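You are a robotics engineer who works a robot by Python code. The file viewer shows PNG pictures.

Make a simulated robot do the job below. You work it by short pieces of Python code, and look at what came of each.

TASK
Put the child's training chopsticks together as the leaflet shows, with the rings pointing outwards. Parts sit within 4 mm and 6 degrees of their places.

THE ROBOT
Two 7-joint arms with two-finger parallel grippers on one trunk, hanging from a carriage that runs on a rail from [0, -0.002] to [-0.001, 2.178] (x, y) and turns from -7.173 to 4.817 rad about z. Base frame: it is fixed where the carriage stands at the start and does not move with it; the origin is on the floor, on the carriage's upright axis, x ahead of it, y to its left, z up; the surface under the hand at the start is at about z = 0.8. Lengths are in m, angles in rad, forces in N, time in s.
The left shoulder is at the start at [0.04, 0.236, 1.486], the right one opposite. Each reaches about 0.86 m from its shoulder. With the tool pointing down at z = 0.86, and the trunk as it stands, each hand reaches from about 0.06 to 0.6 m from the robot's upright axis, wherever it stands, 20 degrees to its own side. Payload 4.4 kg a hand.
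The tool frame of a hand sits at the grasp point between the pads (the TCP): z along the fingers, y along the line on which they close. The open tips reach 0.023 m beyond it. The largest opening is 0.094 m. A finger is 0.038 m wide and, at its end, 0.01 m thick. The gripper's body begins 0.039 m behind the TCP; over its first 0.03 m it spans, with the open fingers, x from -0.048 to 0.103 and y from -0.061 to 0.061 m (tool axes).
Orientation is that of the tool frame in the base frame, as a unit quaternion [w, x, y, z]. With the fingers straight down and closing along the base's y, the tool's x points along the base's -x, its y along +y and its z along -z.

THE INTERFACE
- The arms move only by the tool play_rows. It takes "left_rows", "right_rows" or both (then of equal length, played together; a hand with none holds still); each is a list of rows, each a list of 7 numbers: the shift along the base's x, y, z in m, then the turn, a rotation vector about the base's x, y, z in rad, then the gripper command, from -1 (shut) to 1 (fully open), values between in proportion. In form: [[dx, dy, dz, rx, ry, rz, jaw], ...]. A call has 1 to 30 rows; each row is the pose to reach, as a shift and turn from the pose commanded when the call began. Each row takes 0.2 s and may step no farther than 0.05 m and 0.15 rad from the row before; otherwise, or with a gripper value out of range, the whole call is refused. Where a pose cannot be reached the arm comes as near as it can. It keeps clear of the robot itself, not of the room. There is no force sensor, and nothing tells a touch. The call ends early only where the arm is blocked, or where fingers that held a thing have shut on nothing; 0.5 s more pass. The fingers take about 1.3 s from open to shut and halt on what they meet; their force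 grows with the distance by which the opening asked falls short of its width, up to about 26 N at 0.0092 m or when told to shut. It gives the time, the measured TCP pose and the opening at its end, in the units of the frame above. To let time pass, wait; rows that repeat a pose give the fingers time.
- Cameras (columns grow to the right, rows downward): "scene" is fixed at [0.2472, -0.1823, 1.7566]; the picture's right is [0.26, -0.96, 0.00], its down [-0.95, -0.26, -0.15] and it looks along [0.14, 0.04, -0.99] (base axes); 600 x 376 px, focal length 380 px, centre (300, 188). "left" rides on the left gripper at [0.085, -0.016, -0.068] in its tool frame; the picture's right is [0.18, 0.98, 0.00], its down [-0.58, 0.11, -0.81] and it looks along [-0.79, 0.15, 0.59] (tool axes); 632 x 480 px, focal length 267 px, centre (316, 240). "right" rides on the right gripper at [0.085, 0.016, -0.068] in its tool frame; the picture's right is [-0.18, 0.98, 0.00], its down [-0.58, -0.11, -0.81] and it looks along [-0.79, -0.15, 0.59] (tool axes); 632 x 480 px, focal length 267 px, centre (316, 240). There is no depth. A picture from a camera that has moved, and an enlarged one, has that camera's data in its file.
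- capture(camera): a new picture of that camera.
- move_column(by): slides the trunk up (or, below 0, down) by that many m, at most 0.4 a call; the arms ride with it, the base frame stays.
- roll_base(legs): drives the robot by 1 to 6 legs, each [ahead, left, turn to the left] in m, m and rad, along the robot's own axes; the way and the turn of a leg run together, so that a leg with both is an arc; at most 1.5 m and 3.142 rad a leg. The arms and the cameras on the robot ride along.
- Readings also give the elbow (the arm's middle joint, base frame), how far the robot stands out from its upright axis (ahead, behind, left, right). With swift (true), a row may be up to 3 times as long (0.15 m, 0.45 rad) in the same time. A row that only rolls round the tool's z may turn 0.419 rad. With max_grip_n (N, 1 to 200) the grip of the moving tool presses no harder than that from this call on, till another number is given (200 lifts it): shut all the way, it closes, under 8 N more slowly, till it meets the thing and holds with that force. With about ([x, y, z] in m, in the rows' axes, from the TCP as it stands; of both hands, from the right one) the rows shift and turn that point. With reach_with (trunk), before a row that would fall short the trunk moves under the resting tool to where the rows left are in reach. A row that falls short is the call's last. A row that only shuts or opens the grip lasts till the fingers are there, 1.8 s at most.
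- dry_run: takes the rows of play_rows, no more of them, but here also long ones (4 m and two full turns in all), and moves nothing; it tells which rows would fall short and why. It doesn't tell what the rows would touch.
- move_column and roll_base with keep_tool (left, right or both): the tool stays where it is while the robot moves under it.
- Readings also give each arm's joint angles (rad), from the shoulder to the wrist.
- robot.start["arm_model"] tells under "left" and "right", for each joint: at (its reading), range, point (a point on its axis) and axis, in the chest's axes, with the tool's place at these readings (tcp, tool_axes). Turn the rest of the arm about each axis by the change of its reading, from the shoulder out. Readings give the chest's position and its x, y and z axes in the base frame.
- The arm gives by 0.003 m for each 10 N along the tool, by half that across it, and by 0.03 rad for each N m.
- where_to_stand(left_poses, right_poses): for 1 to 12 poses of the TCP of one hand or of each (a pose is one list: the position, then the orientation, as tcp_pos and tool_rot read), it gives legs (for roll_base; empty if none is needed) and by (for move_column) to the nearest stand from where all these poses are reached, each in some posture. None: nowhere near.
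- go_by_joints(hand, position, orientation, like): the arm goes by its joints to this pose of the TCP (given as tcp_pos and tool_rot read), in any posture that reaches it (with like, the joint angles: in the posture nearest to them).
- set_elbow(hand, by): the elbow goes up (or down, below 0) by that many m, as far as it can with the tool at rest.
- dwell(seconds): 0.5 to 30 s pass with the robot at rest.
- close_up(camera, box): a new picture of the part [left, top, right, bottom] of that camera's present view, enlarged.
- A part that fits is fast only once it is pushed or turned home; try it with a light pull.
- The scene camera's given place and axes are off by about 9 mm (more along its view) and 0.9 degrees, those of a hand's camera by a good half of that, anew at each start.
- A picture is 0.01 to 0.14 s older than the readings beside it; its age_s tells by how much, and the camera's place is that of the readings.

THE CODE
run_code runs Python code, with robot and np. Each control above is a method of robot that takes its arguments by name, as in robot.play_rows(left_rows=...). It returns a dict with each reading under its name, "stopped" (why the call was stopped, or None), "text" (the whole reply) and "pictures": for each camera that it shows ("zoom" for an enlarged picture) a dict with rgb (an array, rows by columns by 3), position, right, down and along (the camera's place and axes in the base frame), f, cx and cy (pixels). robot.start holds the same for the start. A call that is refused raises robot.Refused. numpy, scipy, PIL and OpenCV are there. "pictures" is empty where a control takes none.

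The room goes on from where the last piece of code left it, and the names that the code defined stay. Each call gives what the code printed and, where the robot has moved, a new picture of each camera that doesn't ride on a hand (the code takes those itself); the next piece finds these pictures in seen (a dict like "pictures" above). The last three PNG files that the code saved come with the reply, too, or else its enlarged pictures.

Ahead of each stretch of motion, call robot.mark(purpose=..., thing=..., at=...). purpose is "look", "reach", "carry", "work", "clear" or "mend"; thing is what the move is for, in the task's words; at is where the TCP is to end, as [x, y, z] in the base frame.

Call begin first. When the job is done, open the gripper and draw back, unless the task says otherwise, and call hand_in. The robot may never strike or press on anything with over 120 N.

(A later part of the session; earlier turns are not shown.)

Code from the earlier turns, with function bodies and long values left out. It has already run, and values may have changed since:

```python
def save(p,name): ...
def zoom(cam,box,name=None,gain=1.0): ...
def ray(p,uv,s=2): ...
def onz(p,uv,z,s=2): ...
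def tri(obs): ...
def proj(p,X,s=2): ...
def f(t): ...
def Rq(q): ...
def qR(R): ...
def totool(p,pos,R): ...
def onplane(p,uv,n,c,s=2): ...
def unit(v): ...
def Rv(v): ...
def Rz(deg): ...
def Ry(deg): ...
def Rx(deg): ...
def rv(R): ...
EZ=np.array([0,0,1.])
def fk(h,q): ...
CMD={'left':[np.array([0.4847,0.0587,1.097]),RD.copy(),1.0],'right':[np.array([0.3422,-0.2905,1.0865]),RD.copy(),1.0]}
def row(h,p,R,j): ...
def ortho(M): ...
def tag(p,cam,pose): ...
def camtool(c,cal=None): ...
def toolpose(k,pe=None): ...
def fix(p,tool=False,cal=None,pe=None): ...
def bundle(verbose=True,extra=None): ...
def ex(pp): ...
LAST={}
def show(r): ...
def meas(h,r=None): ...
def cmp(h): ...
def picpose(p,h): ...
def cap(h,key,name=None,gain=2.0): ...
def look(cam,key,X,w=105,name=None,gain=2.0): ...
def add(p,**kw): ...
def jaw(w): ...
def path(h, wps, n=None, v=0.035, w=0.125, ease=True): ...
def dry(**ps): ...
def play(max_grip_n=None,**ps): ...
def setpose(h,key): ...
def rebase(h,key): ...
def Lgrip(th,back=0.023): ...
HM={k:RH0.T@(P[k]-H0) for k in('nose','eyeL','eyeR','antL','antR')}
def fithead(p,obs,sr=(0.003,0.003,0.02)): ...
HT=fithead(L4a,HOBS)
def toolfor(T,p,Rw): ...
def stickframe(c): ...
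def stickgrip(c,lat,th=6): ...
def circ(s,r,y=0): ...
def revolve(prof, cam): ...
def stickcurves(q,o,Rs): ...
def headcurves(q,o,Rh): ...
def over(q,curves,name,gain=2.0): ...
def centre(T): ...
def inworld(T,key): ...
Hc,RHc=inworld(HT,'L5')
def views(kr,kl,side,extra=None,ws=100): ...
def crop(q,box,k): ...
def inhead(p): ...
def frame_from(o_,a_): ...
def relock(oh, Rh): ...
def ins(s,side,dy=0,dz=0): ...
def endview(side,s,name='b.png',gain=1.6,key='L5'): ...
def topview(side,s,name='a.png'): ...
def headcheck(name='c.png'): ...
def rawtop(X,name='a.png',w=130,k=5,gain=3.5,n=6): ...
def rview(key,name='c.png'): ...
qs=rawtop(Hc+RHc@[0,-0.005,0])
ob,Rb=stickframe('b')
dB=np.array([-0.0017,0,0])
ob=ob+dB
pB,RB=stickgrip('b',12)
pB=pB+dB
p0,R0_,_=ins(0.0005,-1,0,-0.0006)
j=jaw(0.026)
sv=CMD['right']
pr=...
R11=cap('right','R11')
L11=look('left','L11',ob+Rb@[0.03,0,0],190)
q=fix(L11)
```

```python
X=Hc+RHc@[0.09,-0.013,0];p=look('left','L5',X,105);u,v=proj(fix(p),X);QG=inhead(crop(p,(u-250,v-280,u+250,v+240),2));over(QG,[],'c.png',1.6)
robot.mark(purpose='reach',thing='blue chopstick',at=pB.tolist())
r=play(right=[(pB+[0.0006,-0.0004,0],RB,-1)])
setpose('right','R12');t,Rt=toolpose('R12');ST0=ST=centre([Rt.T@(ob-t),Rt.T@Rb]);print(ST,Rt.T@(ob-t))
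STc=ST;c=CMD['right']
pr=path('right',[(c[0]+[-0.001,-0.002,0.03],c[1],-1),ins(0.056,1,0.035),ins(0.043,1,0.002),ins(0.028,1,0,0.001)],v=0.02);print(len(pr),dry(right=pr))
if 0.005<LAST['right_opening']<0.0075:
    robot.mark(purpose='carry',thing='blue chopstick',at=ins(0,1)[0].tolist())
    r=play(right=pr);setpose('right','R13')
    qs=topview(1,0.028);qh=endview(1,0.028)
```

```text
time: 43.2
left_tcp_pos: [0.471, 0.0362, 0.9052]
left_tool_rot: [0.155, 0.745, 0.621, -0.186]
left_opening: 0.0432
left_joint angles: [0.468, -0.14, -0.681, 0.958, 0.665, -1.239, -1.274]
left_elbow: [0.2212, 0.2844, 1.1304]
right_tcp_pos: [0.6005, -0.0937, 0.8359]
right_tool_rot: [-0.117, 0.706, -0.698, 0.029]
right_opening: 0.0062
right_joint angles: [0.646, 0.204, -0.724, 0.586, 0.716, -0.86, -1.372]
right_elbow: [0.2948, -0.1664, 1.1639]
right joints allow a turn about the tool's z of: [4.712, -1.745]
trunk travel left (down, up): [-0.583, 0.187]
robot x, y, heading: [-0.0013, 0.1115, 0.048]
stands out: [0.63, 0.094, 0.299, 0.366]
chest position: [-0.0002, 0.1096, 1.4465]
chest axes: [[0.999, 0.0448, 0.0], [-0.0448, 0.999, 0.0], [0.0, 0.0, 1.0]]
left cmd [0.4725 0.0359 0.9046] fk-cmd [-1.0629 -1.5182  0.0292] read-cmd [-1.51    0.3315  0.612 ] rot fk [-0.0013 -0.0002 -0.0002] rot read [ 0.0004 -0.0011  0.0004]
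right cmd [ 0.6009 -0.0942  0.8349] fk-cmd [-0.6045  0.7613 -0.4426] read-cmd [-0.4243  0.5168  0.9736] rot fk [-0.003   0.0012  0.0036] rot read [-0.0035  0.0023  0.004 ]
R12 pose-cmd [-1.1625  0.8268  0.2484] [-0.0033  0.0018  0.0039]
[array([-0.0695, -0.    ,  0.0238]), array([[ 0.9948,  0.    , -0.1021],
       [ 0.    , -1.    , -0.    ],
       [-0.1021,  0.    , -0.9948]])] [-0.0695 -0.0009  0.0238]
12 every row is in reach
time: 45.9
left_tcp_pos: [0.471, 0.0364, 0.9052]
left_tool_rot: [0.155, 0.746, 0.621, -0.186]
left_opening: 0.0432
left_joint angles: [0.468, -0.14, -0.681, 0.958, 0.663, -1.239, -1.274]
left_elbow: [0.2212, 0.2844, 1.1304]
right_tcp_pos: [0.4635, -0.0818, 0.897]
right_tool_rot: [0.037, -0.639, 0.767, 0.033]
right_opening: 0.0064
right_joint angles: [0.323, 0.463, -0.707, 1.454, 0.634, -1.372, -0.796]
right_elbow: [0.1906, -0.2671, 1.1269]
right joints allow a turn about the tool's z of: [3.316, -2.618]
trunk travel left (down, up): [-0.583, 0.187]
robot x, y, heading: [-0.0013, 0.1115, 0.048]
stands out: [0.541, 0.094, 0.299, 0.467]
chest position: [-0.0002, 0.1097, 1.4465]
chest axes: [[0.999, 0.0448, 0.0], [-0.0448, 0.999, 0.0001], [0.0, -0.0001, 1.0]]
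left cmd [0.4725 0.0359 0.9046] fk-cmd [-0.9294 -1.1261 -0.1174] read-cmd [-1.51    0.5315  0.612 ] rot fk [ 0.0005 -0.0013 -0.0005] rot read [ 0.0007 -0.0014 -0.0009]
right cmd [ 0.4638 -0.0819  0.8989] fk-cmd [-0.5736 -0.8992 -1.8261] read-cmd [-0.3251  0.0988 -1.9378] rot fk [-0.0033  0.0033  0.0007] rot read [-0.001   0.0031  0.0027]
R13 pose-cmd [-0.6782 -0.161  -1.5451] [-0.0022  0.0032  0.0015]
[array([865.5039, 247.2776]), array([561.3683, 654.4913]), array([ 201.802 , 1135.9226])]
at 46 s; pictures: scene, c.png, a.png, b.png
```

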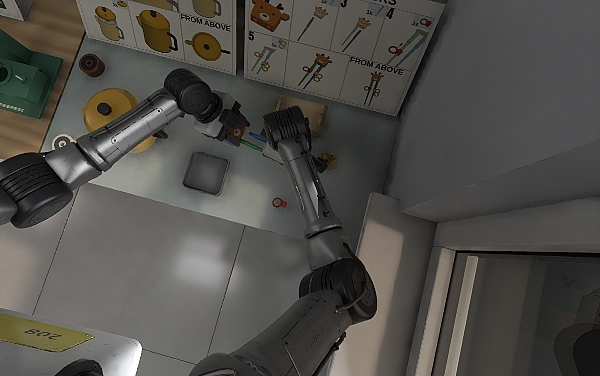

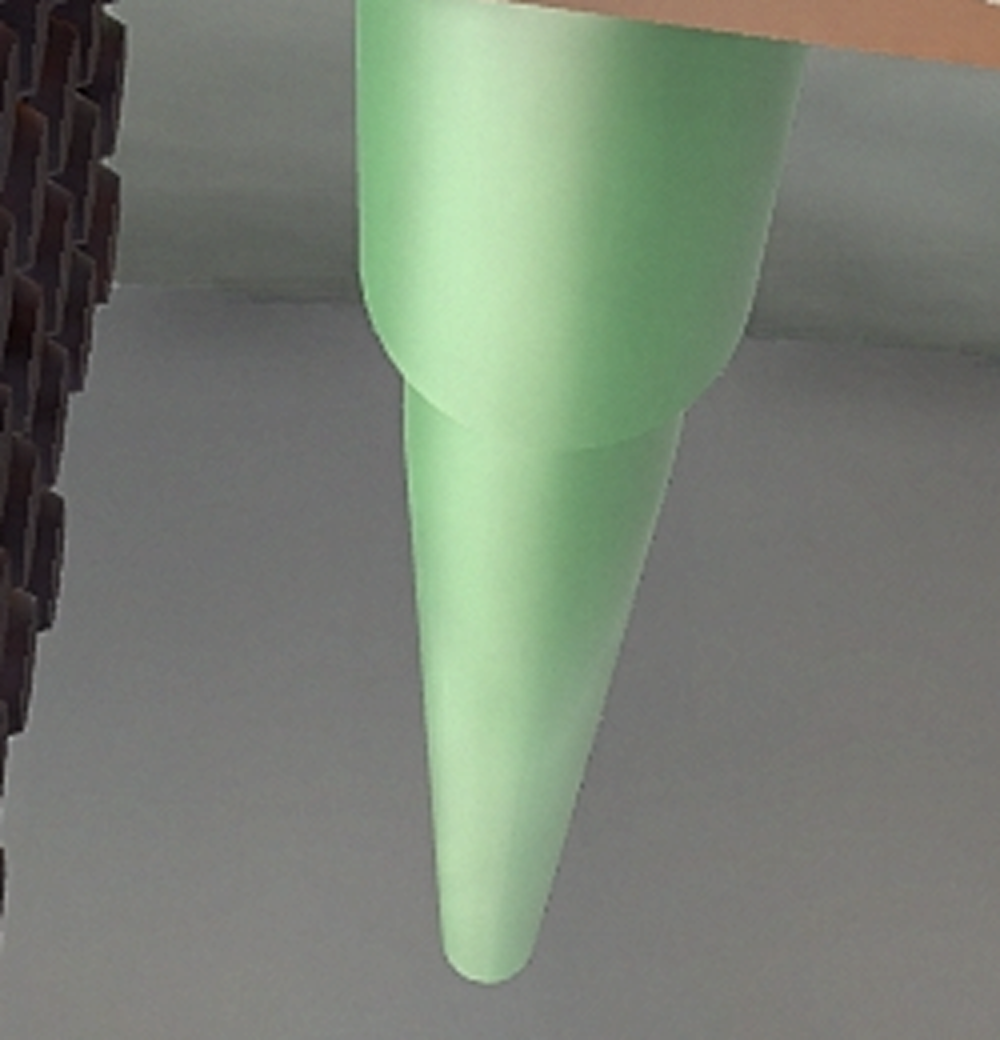

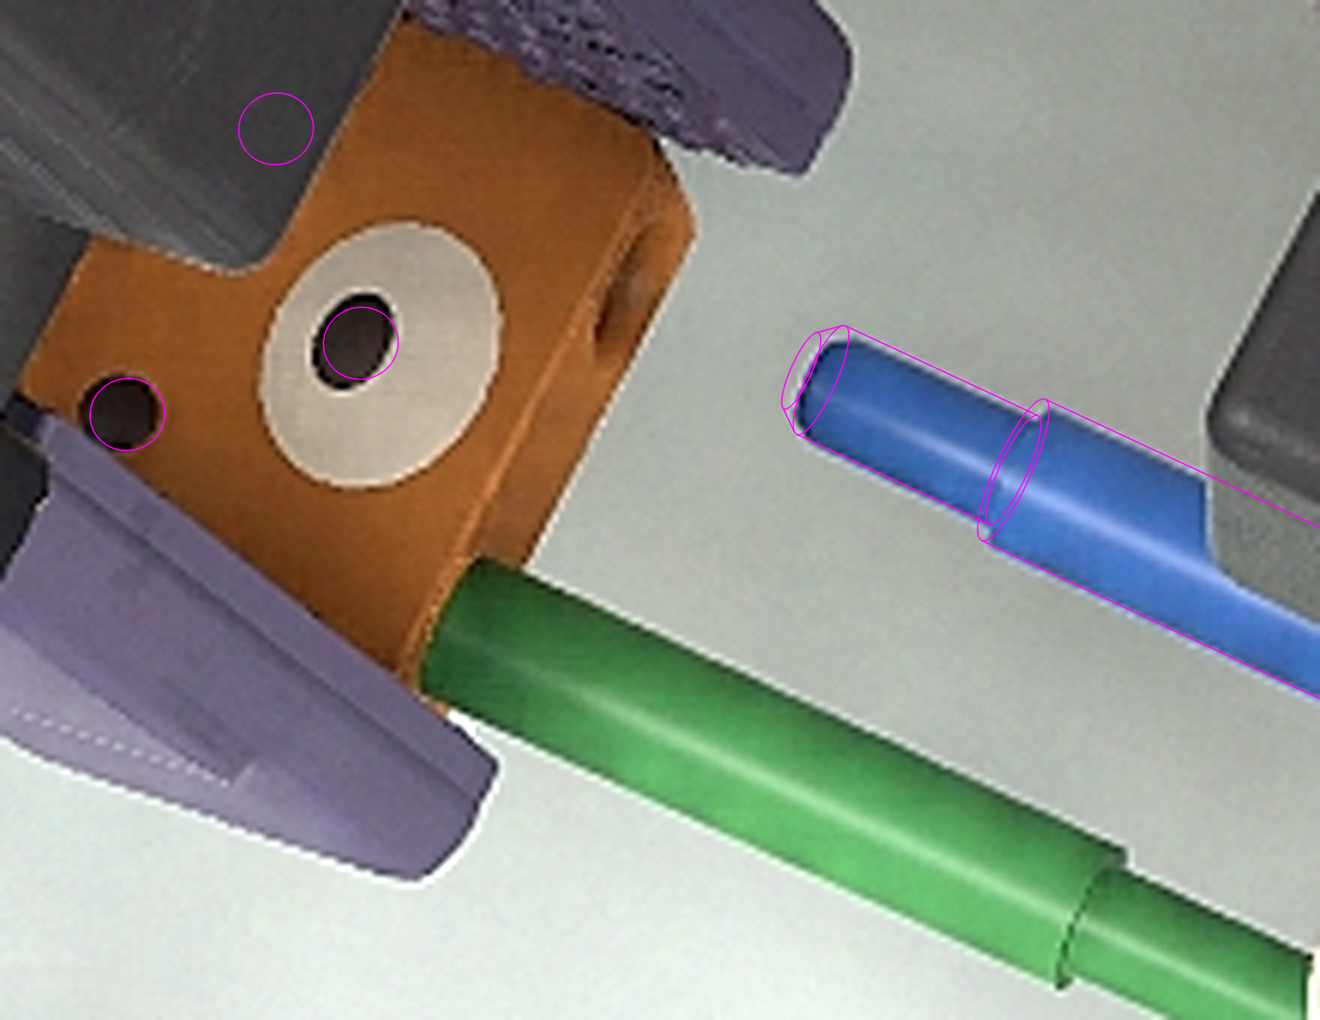

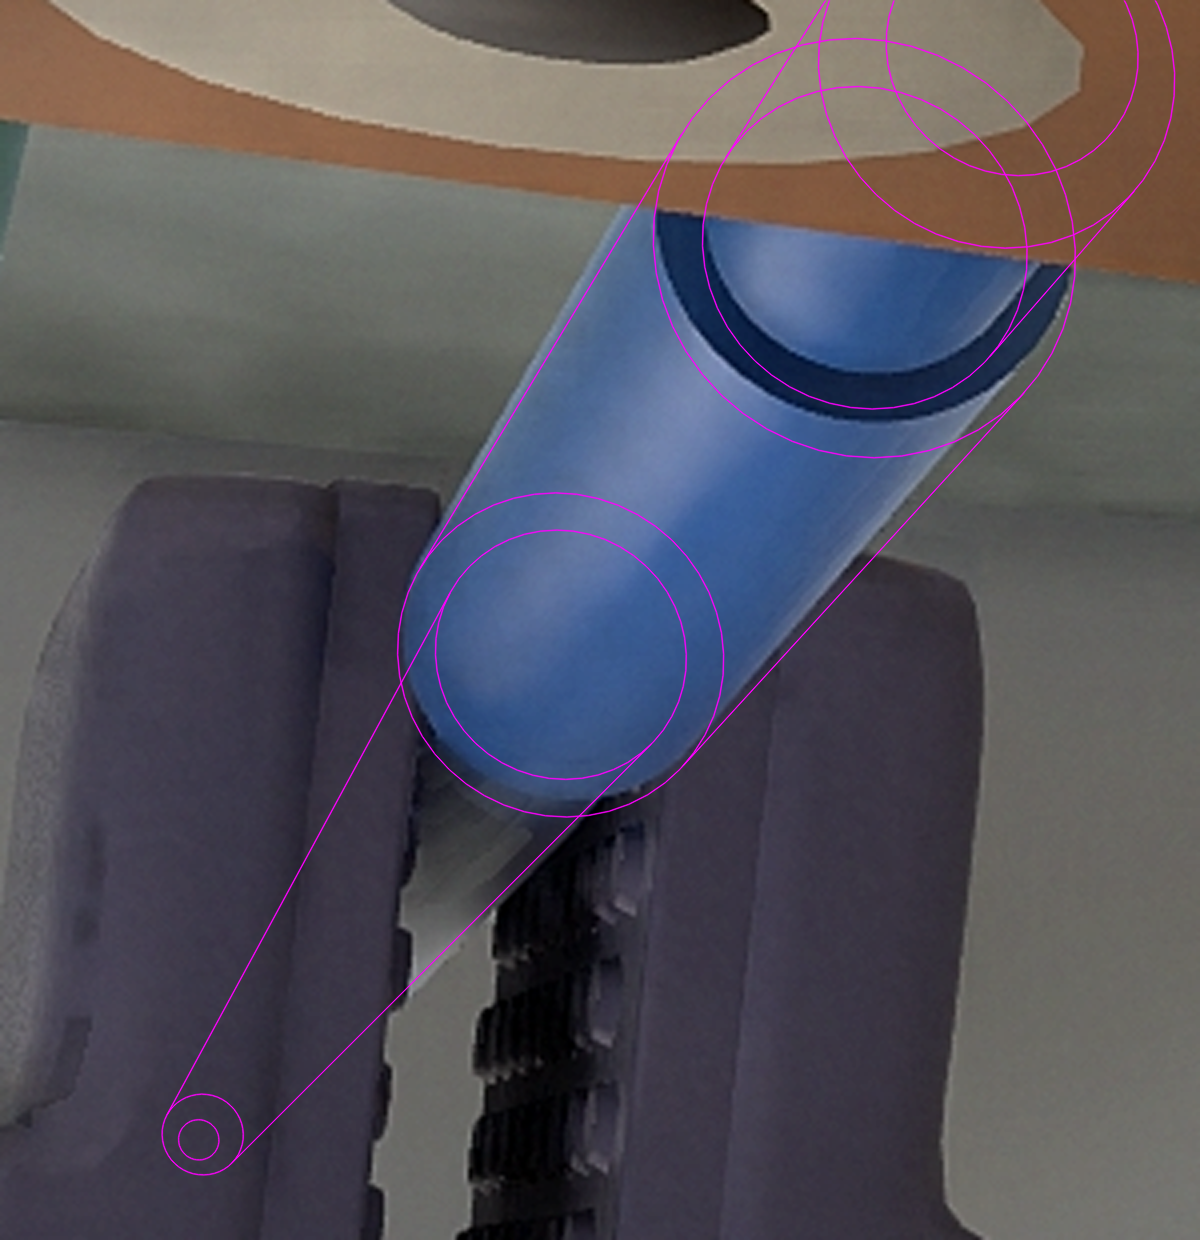

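```python
GS=np.array([onplane(QG,uv,[1,0,0],s) for uv,s in(((558,258),0.0472),((488,941),0.1627))]);print(GS*1e3)
XS=np.array([onplane(qh,uv,[1,0,0],0.029+s) for uv,s in(((868,212),0),((564,636),0.048))]);print(XS*1e3)
print(onz(qs,(1093+6,920+1),0),onz(qs,(449+6,623+1),0))
```

```text
[[ 47.2    -12.5202   0.749 ]
 [162.7    -11.682    1.5735]]
[[29.     13.1596 -1.1899]
 [77.     13.1602 -0.8328]]
[ 0.0472 -0.0125  0.    ] [-0.001  -0.0128  0.    ]
at 46 s; pictures: none, as the robot has not moved
```

```python
STc=relock(*frame_from(XS[0],[1,0.002,0.006]))
dO,dR=frame_from(np.array([-0.0008,0.00014,0.0004]),GS[1]-GS[0])
HT=[HT[0]+HT[1]@dO,HT[1]@dR];HM={k:dR.T@(v-dO) for k,v in HM.items()};Hc,RHc=inworld(HT,'L5')
robot.mark(purpose='carry',thing='blue chopstick',at=ins(0,1)[0].tolist())
r=play(right=path('right',[ins(0.0195,1,0,0.0004)],n=3))
qs=topview(1,0.0195);qh=endview(1,0.0195)
```

```text
time: 46.9
left_tcp_pos: [0.4711, 0.0363, 0.9052]
left_tool_rot: [0.155, 0.745, 0.621, -0.186]
left_opening: 0.0432
left_joint angles: [0.468, -0.14, -0.681, 0.958, 0.663, -1.239, -1.274]
left_elbow: [0.2212, 0.2844, 1.1304]
right_tcp_pos: [0.4662, -0.0712, 0.8993]
right_tool_rot: [0.037, -0.639, 0.767, 0.033]
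right_opening: 0.0064
right_joint angles: [0.335, 0.443, -0.714, 1.45, 0.625, -1.384, -0.784]
right_elbow: [0.1906, -0.2595, 1.1296]
right joints allow a turn about the tool's z of: [3.316, -2.618]
trunk travel left (down, up): [-0.583, 0.187]
robot x, y, heading: [-0.0013, 0.1115, 0.048]
stands out: [0.542, 0.094, 0.299, 0.46]
chest position: [-0.0001, 0.1096, 1.4465]
chest axes: [[0.999, 0.0448, 0.0], [-0.0448, 0.999, 0.0], [0.0, 0.0, 1.0]]
left cmd [0.4725 0.0359 0.9046] fk-cmd [-0.8282 -1.2803 -0.1089] read-cmd [-1.41    0.4315  0.612 ] rot fk [ 0.0004 -0.0013 -0.0005] rot read [ 0.0004 -0.0011  0.0004]
right cmd [ 0.4662 -0.0717  0.9011] fk-cmd [ 0.0332  0.0696 -1.1797] read-cmd [-0.0183  0.5423 -1.8317] rot fk [-0.0011  0.0035 -0.0042] rot read [ 0.0001  0.0029 -0.0026]
[array([890.0674, 201.3059]), array([559.0509, 661.615 ]), array([ 179.946 , 1188.7954])]
at 47 s; pictures: scene, a.png, b.png
```

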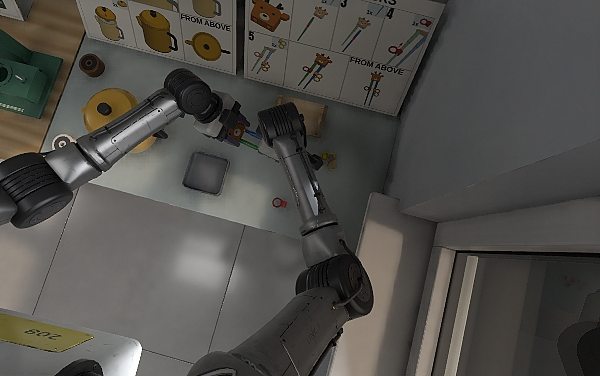

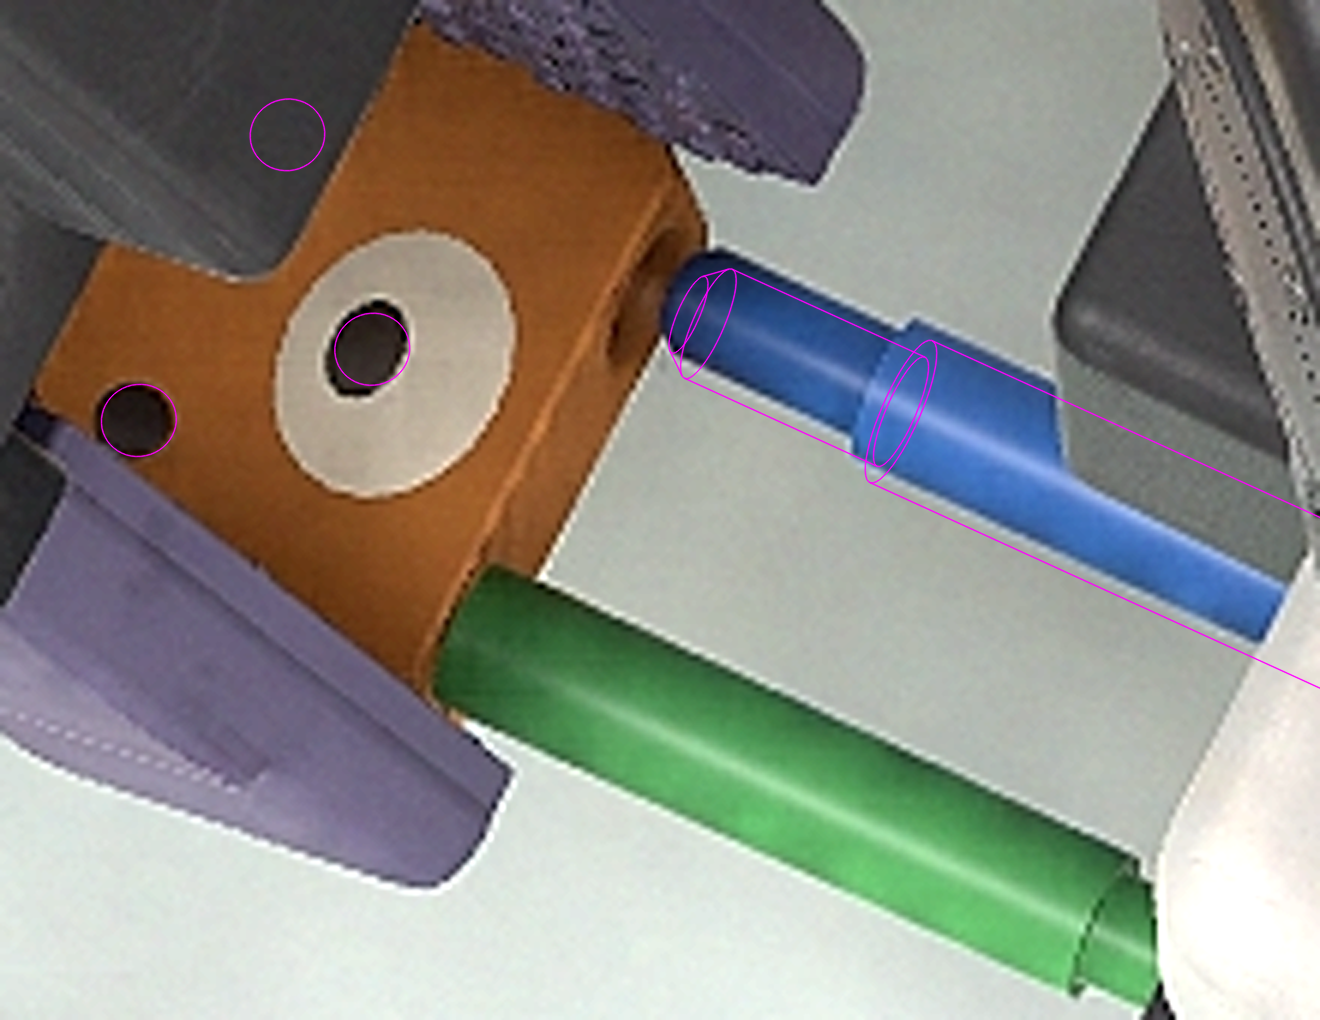

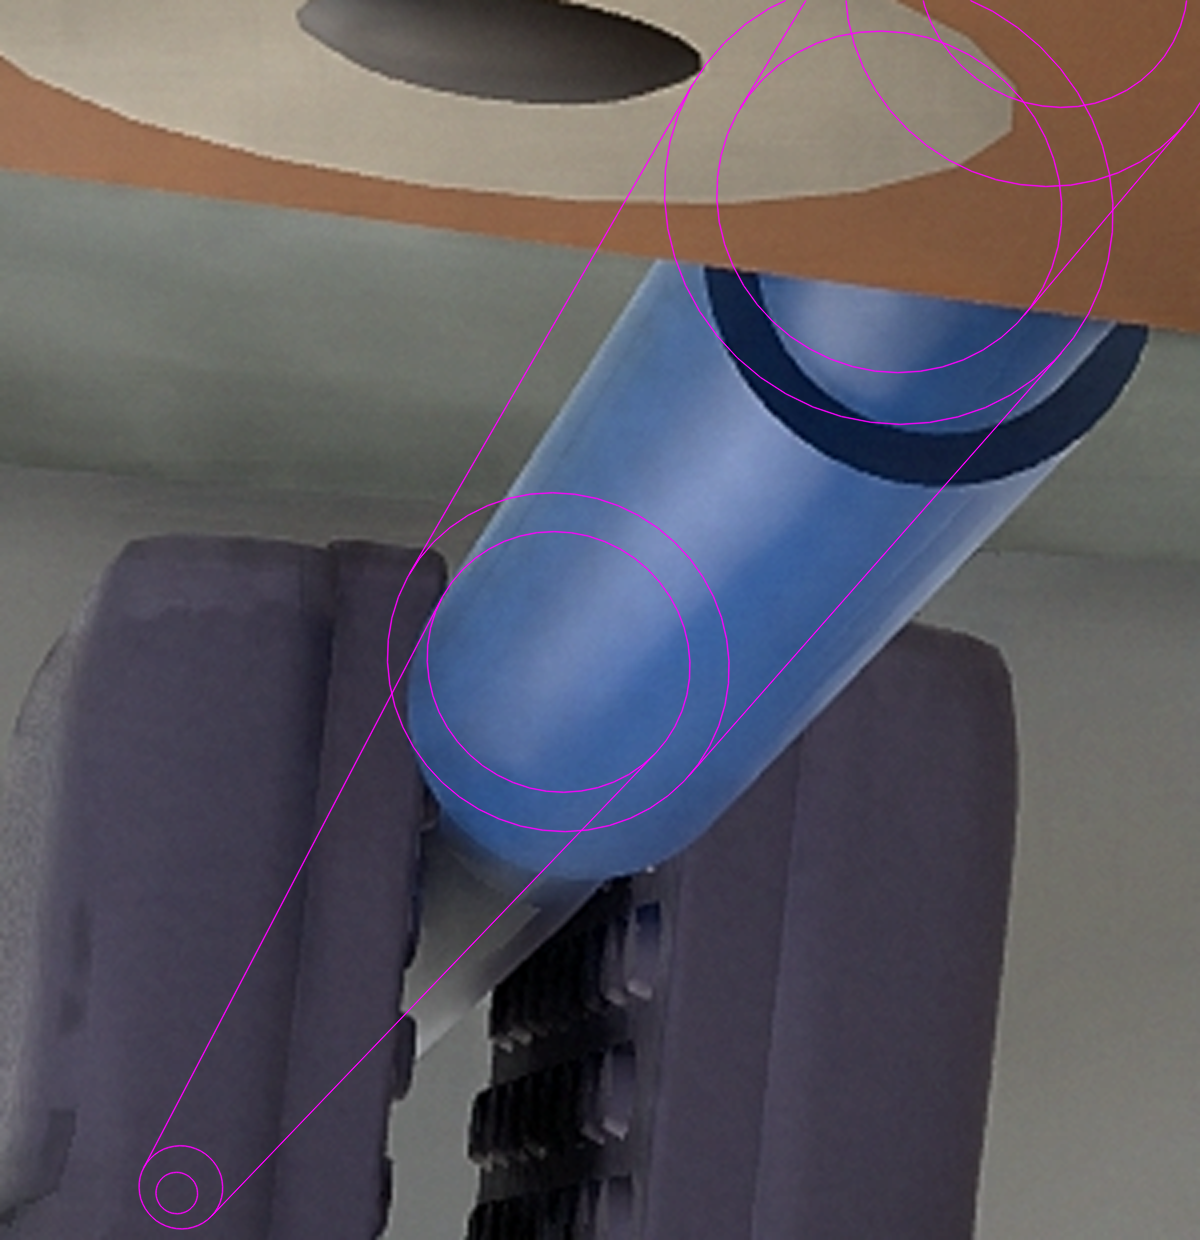

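```python
XS=np.array([onplane(qh,uv,[1,0,0],0.0185+s) for uv,s in(((930,260),0),((580,708),0.048))]);print(XS*1e3)
STc=relock(*frame_from(XS[0],[1,0,0]))
robot.mark(purpose='work',thing='blue chopstick',at=ins(0,1)[0].tolist())
r=play(right=[ins(0.018,1,0.0006,0.0009)]+[ins(s,1,0.0003,0.0003) for s in(0.017,0.015,0.012,0.009,0.006,0.003)])
qs=topview(1,0.003);qh=endview(1,0.003)
```

```text
[[18.5    13.8443  1.5591]
 [66.5    13.6244  1.5706]]
time: 48.8
left_tcp_pos: [0.4716, 0.037, 0.9054]
left_tool_rot: [0.154, 0.745, 0.623, -0.185]
left_opening: 0.0432
left_joint angles: [0.468, -0.138, -0.681, 0.962, 0.661, -1.243, -1.271]
left_elbow: [0.2197, 0.2841, 1.1274]
right_tcp_pos: [0.4686, -0.0581, 0.8997]
right_tool_rot: [0.035, -0.64, 0.767, 0.03]
right_opening: 0.0064
right_joint angles: [0.347, 0.417, -0.73, 1.435, 0.606, -1.389, -0.773]
right_elbow: [0.2007, -0.2465, 1.1212]
right joints allow a turn about the tool's z of: [3.142, -2.618]
trunk travel left (down, up): [-0.583, 0.187]
robot x, y, heading: [-0.0013, 0.1115, 0.048]
stands out: [0.542, 0.094, 0.299, 0.45]
chest position: [-0.0002, 0.1096, 1.4465]
chest axes: [[0.999, 0.0447, 0.0], [-0.0447, 0.999, 0.0], [0.0, 0.0, 1.0]]
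left cmd [0.4725 0.0359 0.9046] fk-cmd [-0.6146 -0.1517  0.4466] read-cmd [-0.91    1.1315  0.812 ] rot fk [ 0.0035 -0.001   0.0001] rot read [ 0.0038 -0.0007  0.0033]
right cmd [ 0.4684 -0.0564  0.8997] fk-cmd [-0.8281 -2.011  -1.2851] read-cmd [ 0.1931 -1.7005 -0.0395] rot fk [-0.0075  0.003   0.002 ] rot read [-0.0072  0.0021 -0.0011]
[array([955.4556, 109.7559]), array([548.9249, 675.0745]), array([ 111.9595, 1282.7154])]
at 49 s; pictures: scene, a.png, b.png
```

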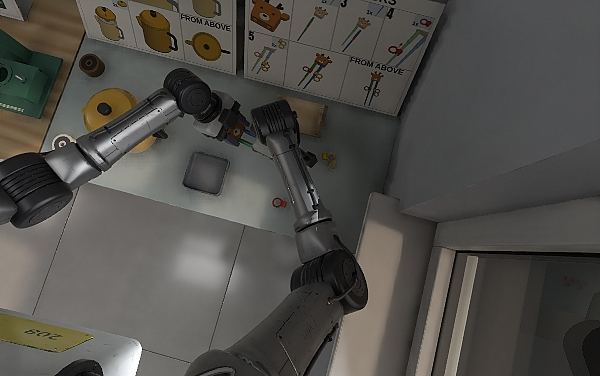

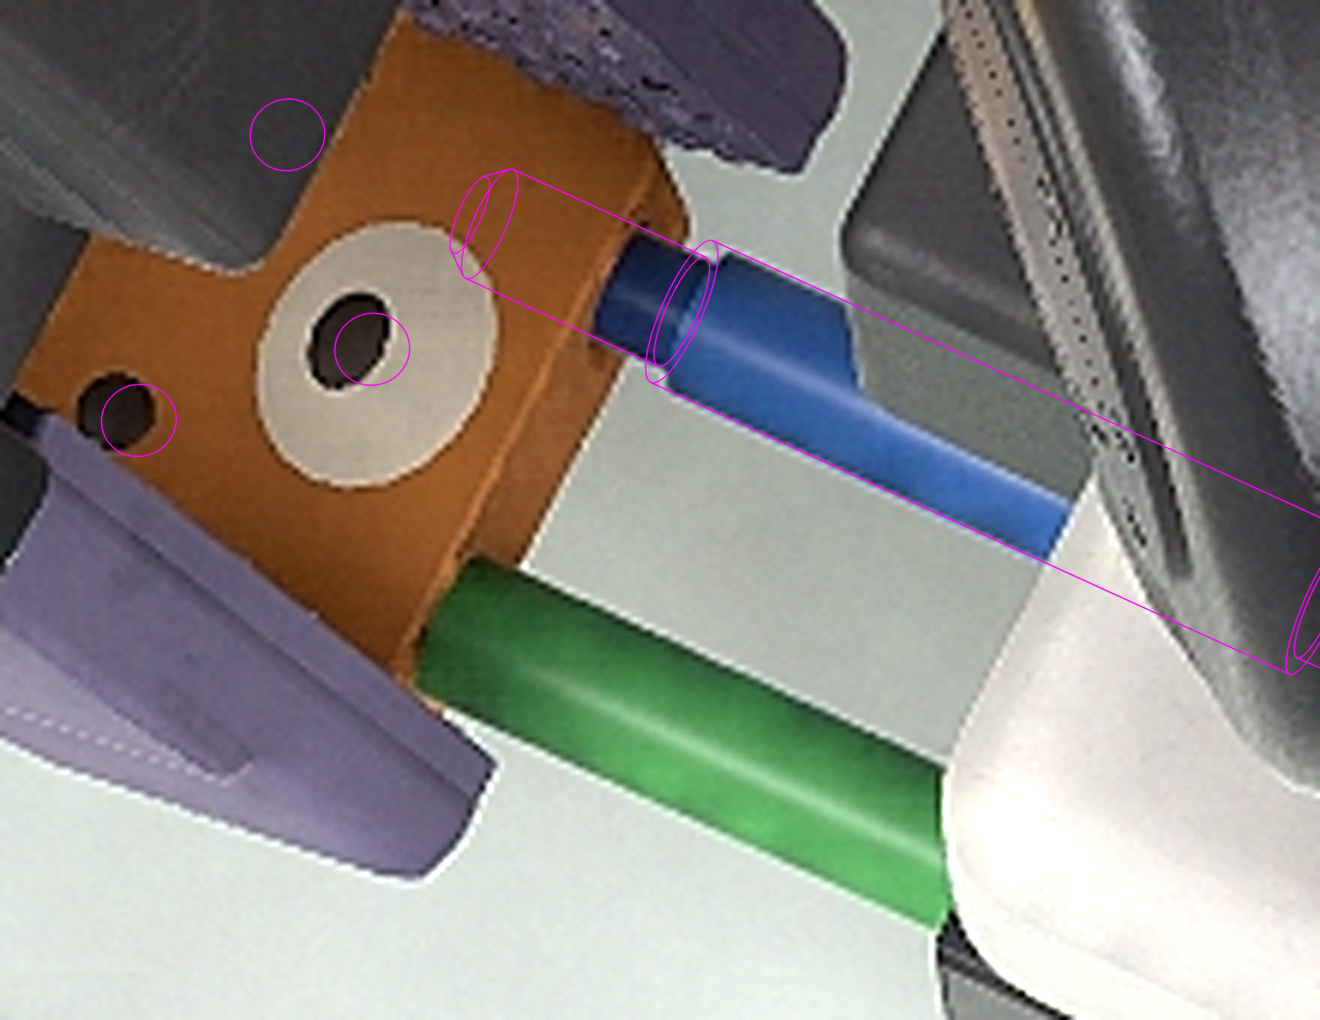

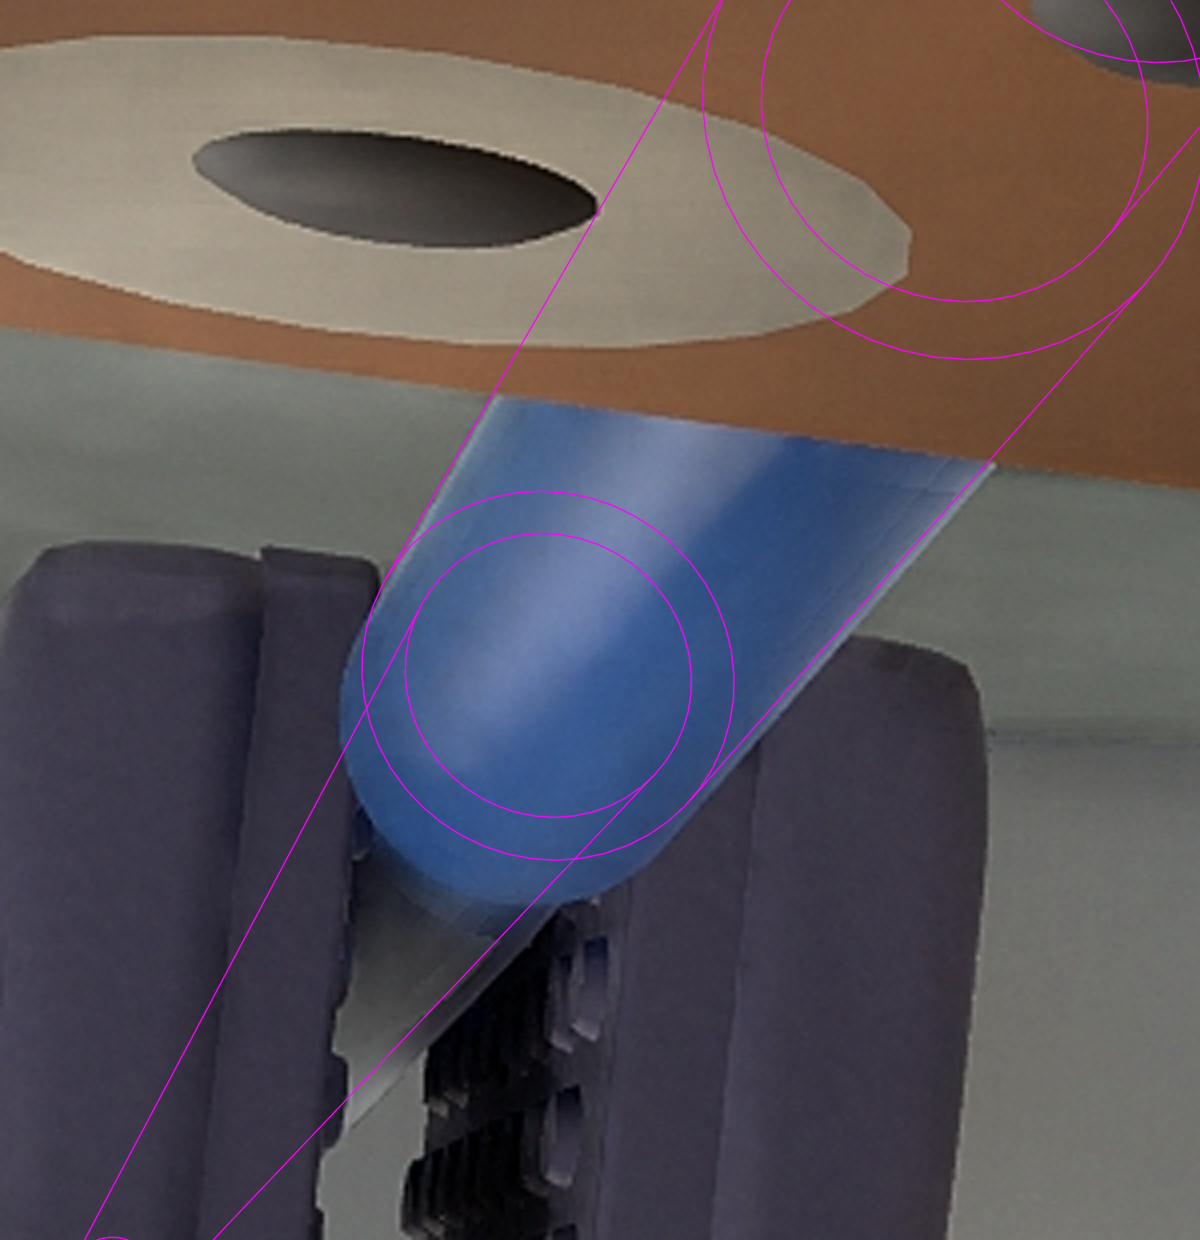

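```python
robot.mark(purpose='work',thing='blue chopstick',at=ins(-0.009,1)[0].tolist())
r=play(right=[ins(s,1,0.0003,dz) for s,dz in((-0.0005,0),(-0.004,-0.0004),(-0.007,-0.0006),(-0.009,-0.0007))])
qs=rawtop(Hc+RHc@[0,0.002,0]);qh=endview(1,0.0);headcheck();
```

```text
time: 49.8
left_tcp_pos: [0.4724, 0.0405, 0.9026]
left_tool_rot: [0.151, 0.745, 0.624, -0.183]
left_opening: 0.0432
left_joint angles: [0.468, -0.133, -0.681, 0.963, 0.656, -1.244, -1.265]
left_elbow: [0.219, 0.2873, 1.1295]
right_tcp_pos: [0.4706, -0.048, 0.8986]
right_tool_rot: [0.033, -0.641, 0.766, 0.029]
right_opening: 0.0064
right_joint angles: [0.358, 0.396, -0.738, 1.419, 0.593, -1.393, -0.764]
right_elbow: [0.2029, -0.2401, 1.1207]
right joints allow a turn about the tool's z of: [3.142, -2.618]
trunk travel left (down, up): [-0.583, 0.187]
robot x, y, heading: [-0.0013, 0.1115, 0.048]
stands out: [0.542, 0.094, 0.299, 0.443]
chest position: [-0.0002, 0.1097, 1.4465]
chest axes: [[0.999, 0.0448, -0.0001], [-0.0448, 0.999, 0.0001], [0.0001, -0.0001, 1.0]]
left cmd [0.4725 0.0359 0.9046] fk-cmd [ 0.2498  3.9556 -1.0895] read-cmd [-0.11    4.6315 -1.988 ] rot fk [ 0.0125 -0.0008  0.0064] rot read [0.0112 0.0004 0.0043]
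right cmd [ 0.4705 -0.0446  0.8986] fk-cmd [-0.2184 -4.3436 -0.7978] read-cmd [ 0.0839 -3.4045 -0.0363] rot fk [-0.0115  0.003   0.001 ] rot read [-0.0113  0.0037  0.0017]
[array([970.909 ,  88.4547]), array([547.8733, 676.725 ]), array([  98.9439, 1301.0029])]
at 50 s; pictures: scene, a.png, b.png, c.png
```

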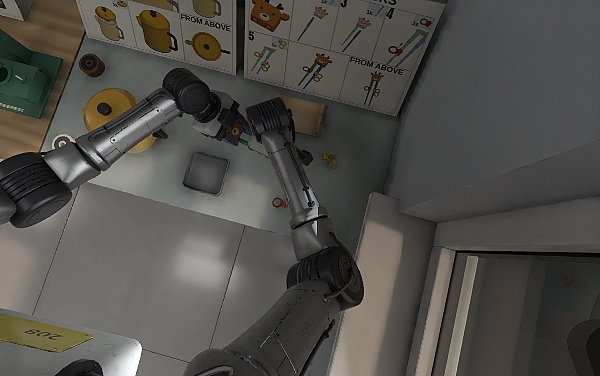

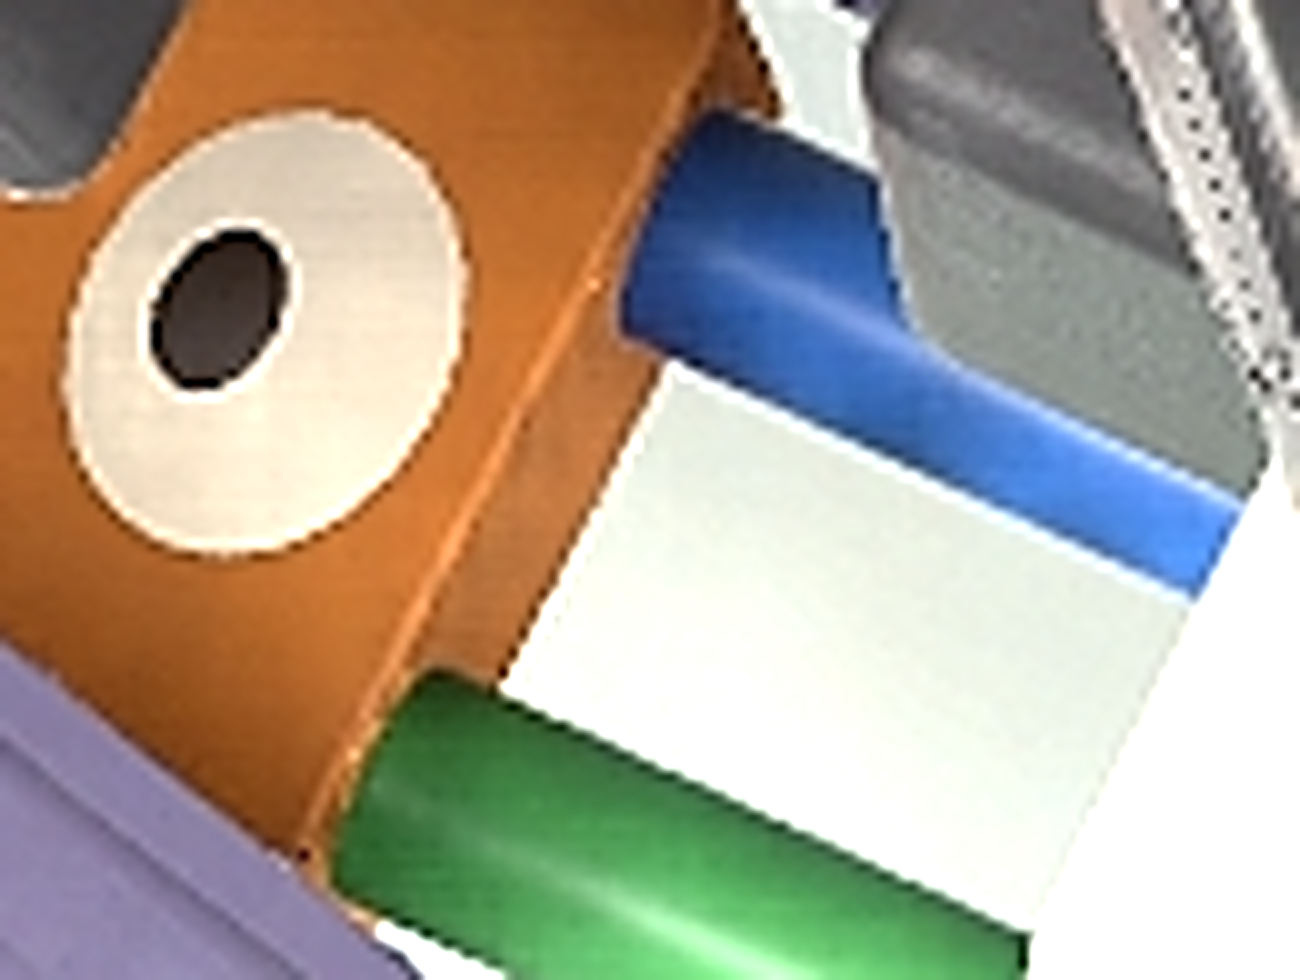

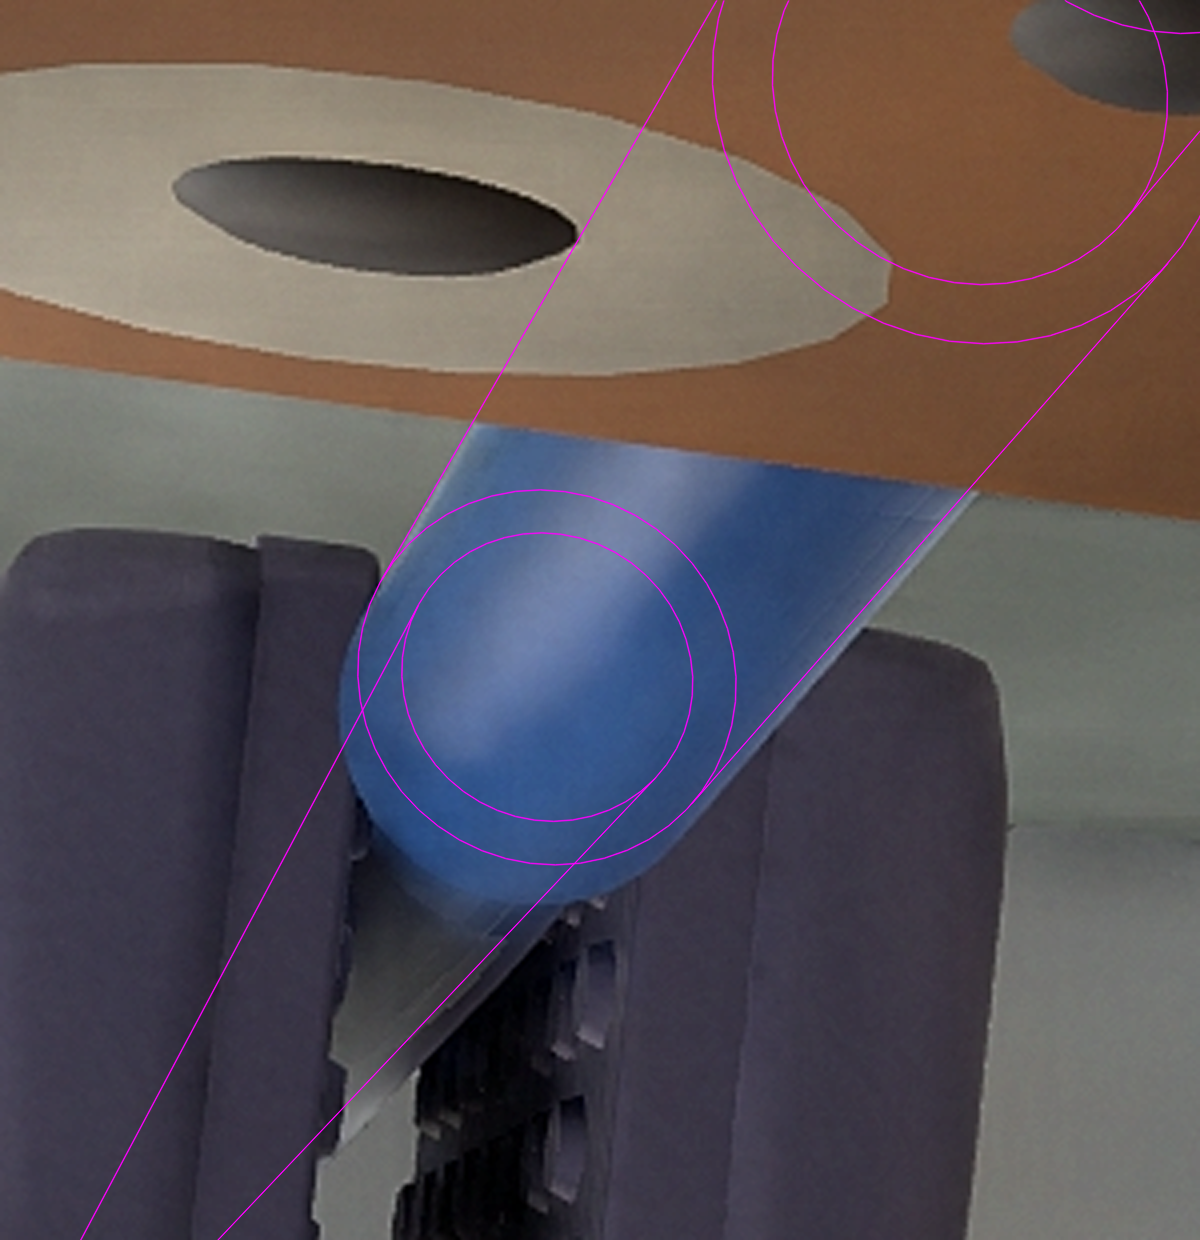

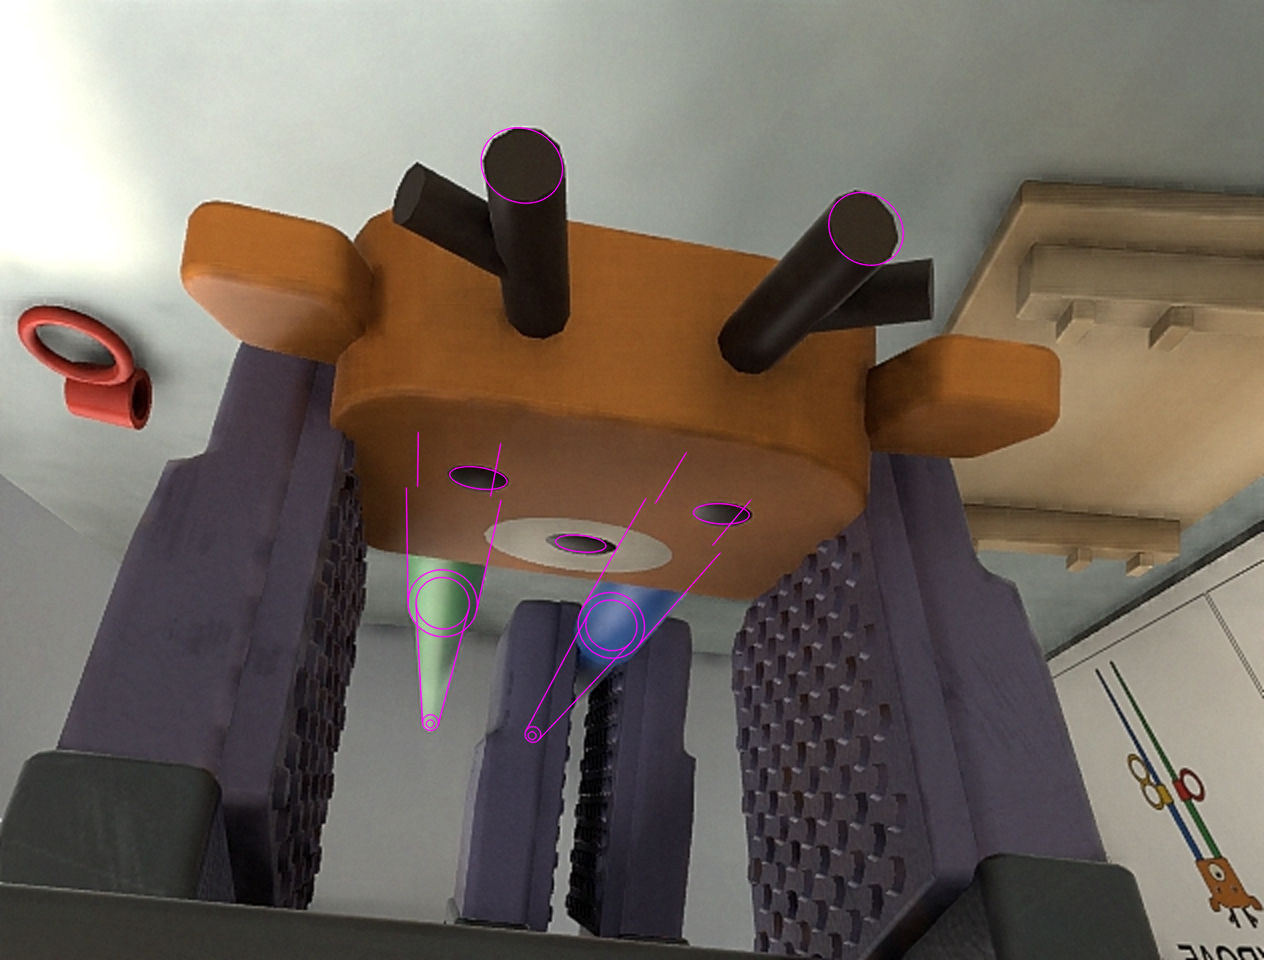

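```python
robot.mark(purpose='work',thing='blue chopstick',at=ins(0.0022,1)[0].tolist())
r=play(right=[ins(-0.003,1,0.0003,-0.0007),ins(0.0022,1,0.0003,-0.0007)])
qs=rawtop(Hc+RHc@[0,0.002,0]);print(proj(qs,HM['nose']))
```

```text
time: 50.7
left_tcp_pos: [0.4715, 0.035, 0.904]
left_tool_rot: [0.155, 0.746, 0.62, -0.188]
left_opening: 0.0432
left_joint angles: [0.468, -0.141, -0.681, 0.956, 0.665, -1.239, -1.274]
left_elbow: [0.2195, 0.2823, 1.1293]
right_tcp_pos: [0.4691, -0.0529, 0.897]
right_tool_rot: [0.038, -0.64, 0.766, 0.033]
right_opening: 0.0064
right_joint angles: [0.347, 0.412, -0.731, 1.429, 0.607, -1.381, -0.773]
right_elbow: [0.1984, -0.2451, 1.1227]
right joints allow a turn about the tool's z of: [3.142, -2.618]
trunk travel left (down, up): [-0.583, 0.187]
robot x, y, heading: [-0.0013, 0.1115, 0.048]
stands out: [0.541, 0.094, 0.299, 0.448]
chest position: [-0.0001, 0.1097, 1.4465]
chest axes: [[0.999, 0.0448, 0.0], [-0.0448, 0.999, 0.0001], [0.0, -0.0001, 1.0]]
left cmd [0.4725 0.0359 0.9046] fk-cmd [-1.3478 -1.6941 -0.3696] read-cmd [-1.01   -0.8685 -0.588 ] rot fk [-0.0009  0.0013 -0.0002] rot read [-0.0022  0.0012 -0.003 ]
right cmd [ 0.4685 -0.0556  0.8987] fk-cmd [-0.6976  0.1763 -1.8654] read-cmd [ 0.5543  2.7204 -1.7326] rot fk [-0.0009  0.0017  0.001 ] rot read [0.0013 0.0013 0.0002]
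[330.5311 351.1663]
at 51 s; pictures: scene, a.png
```

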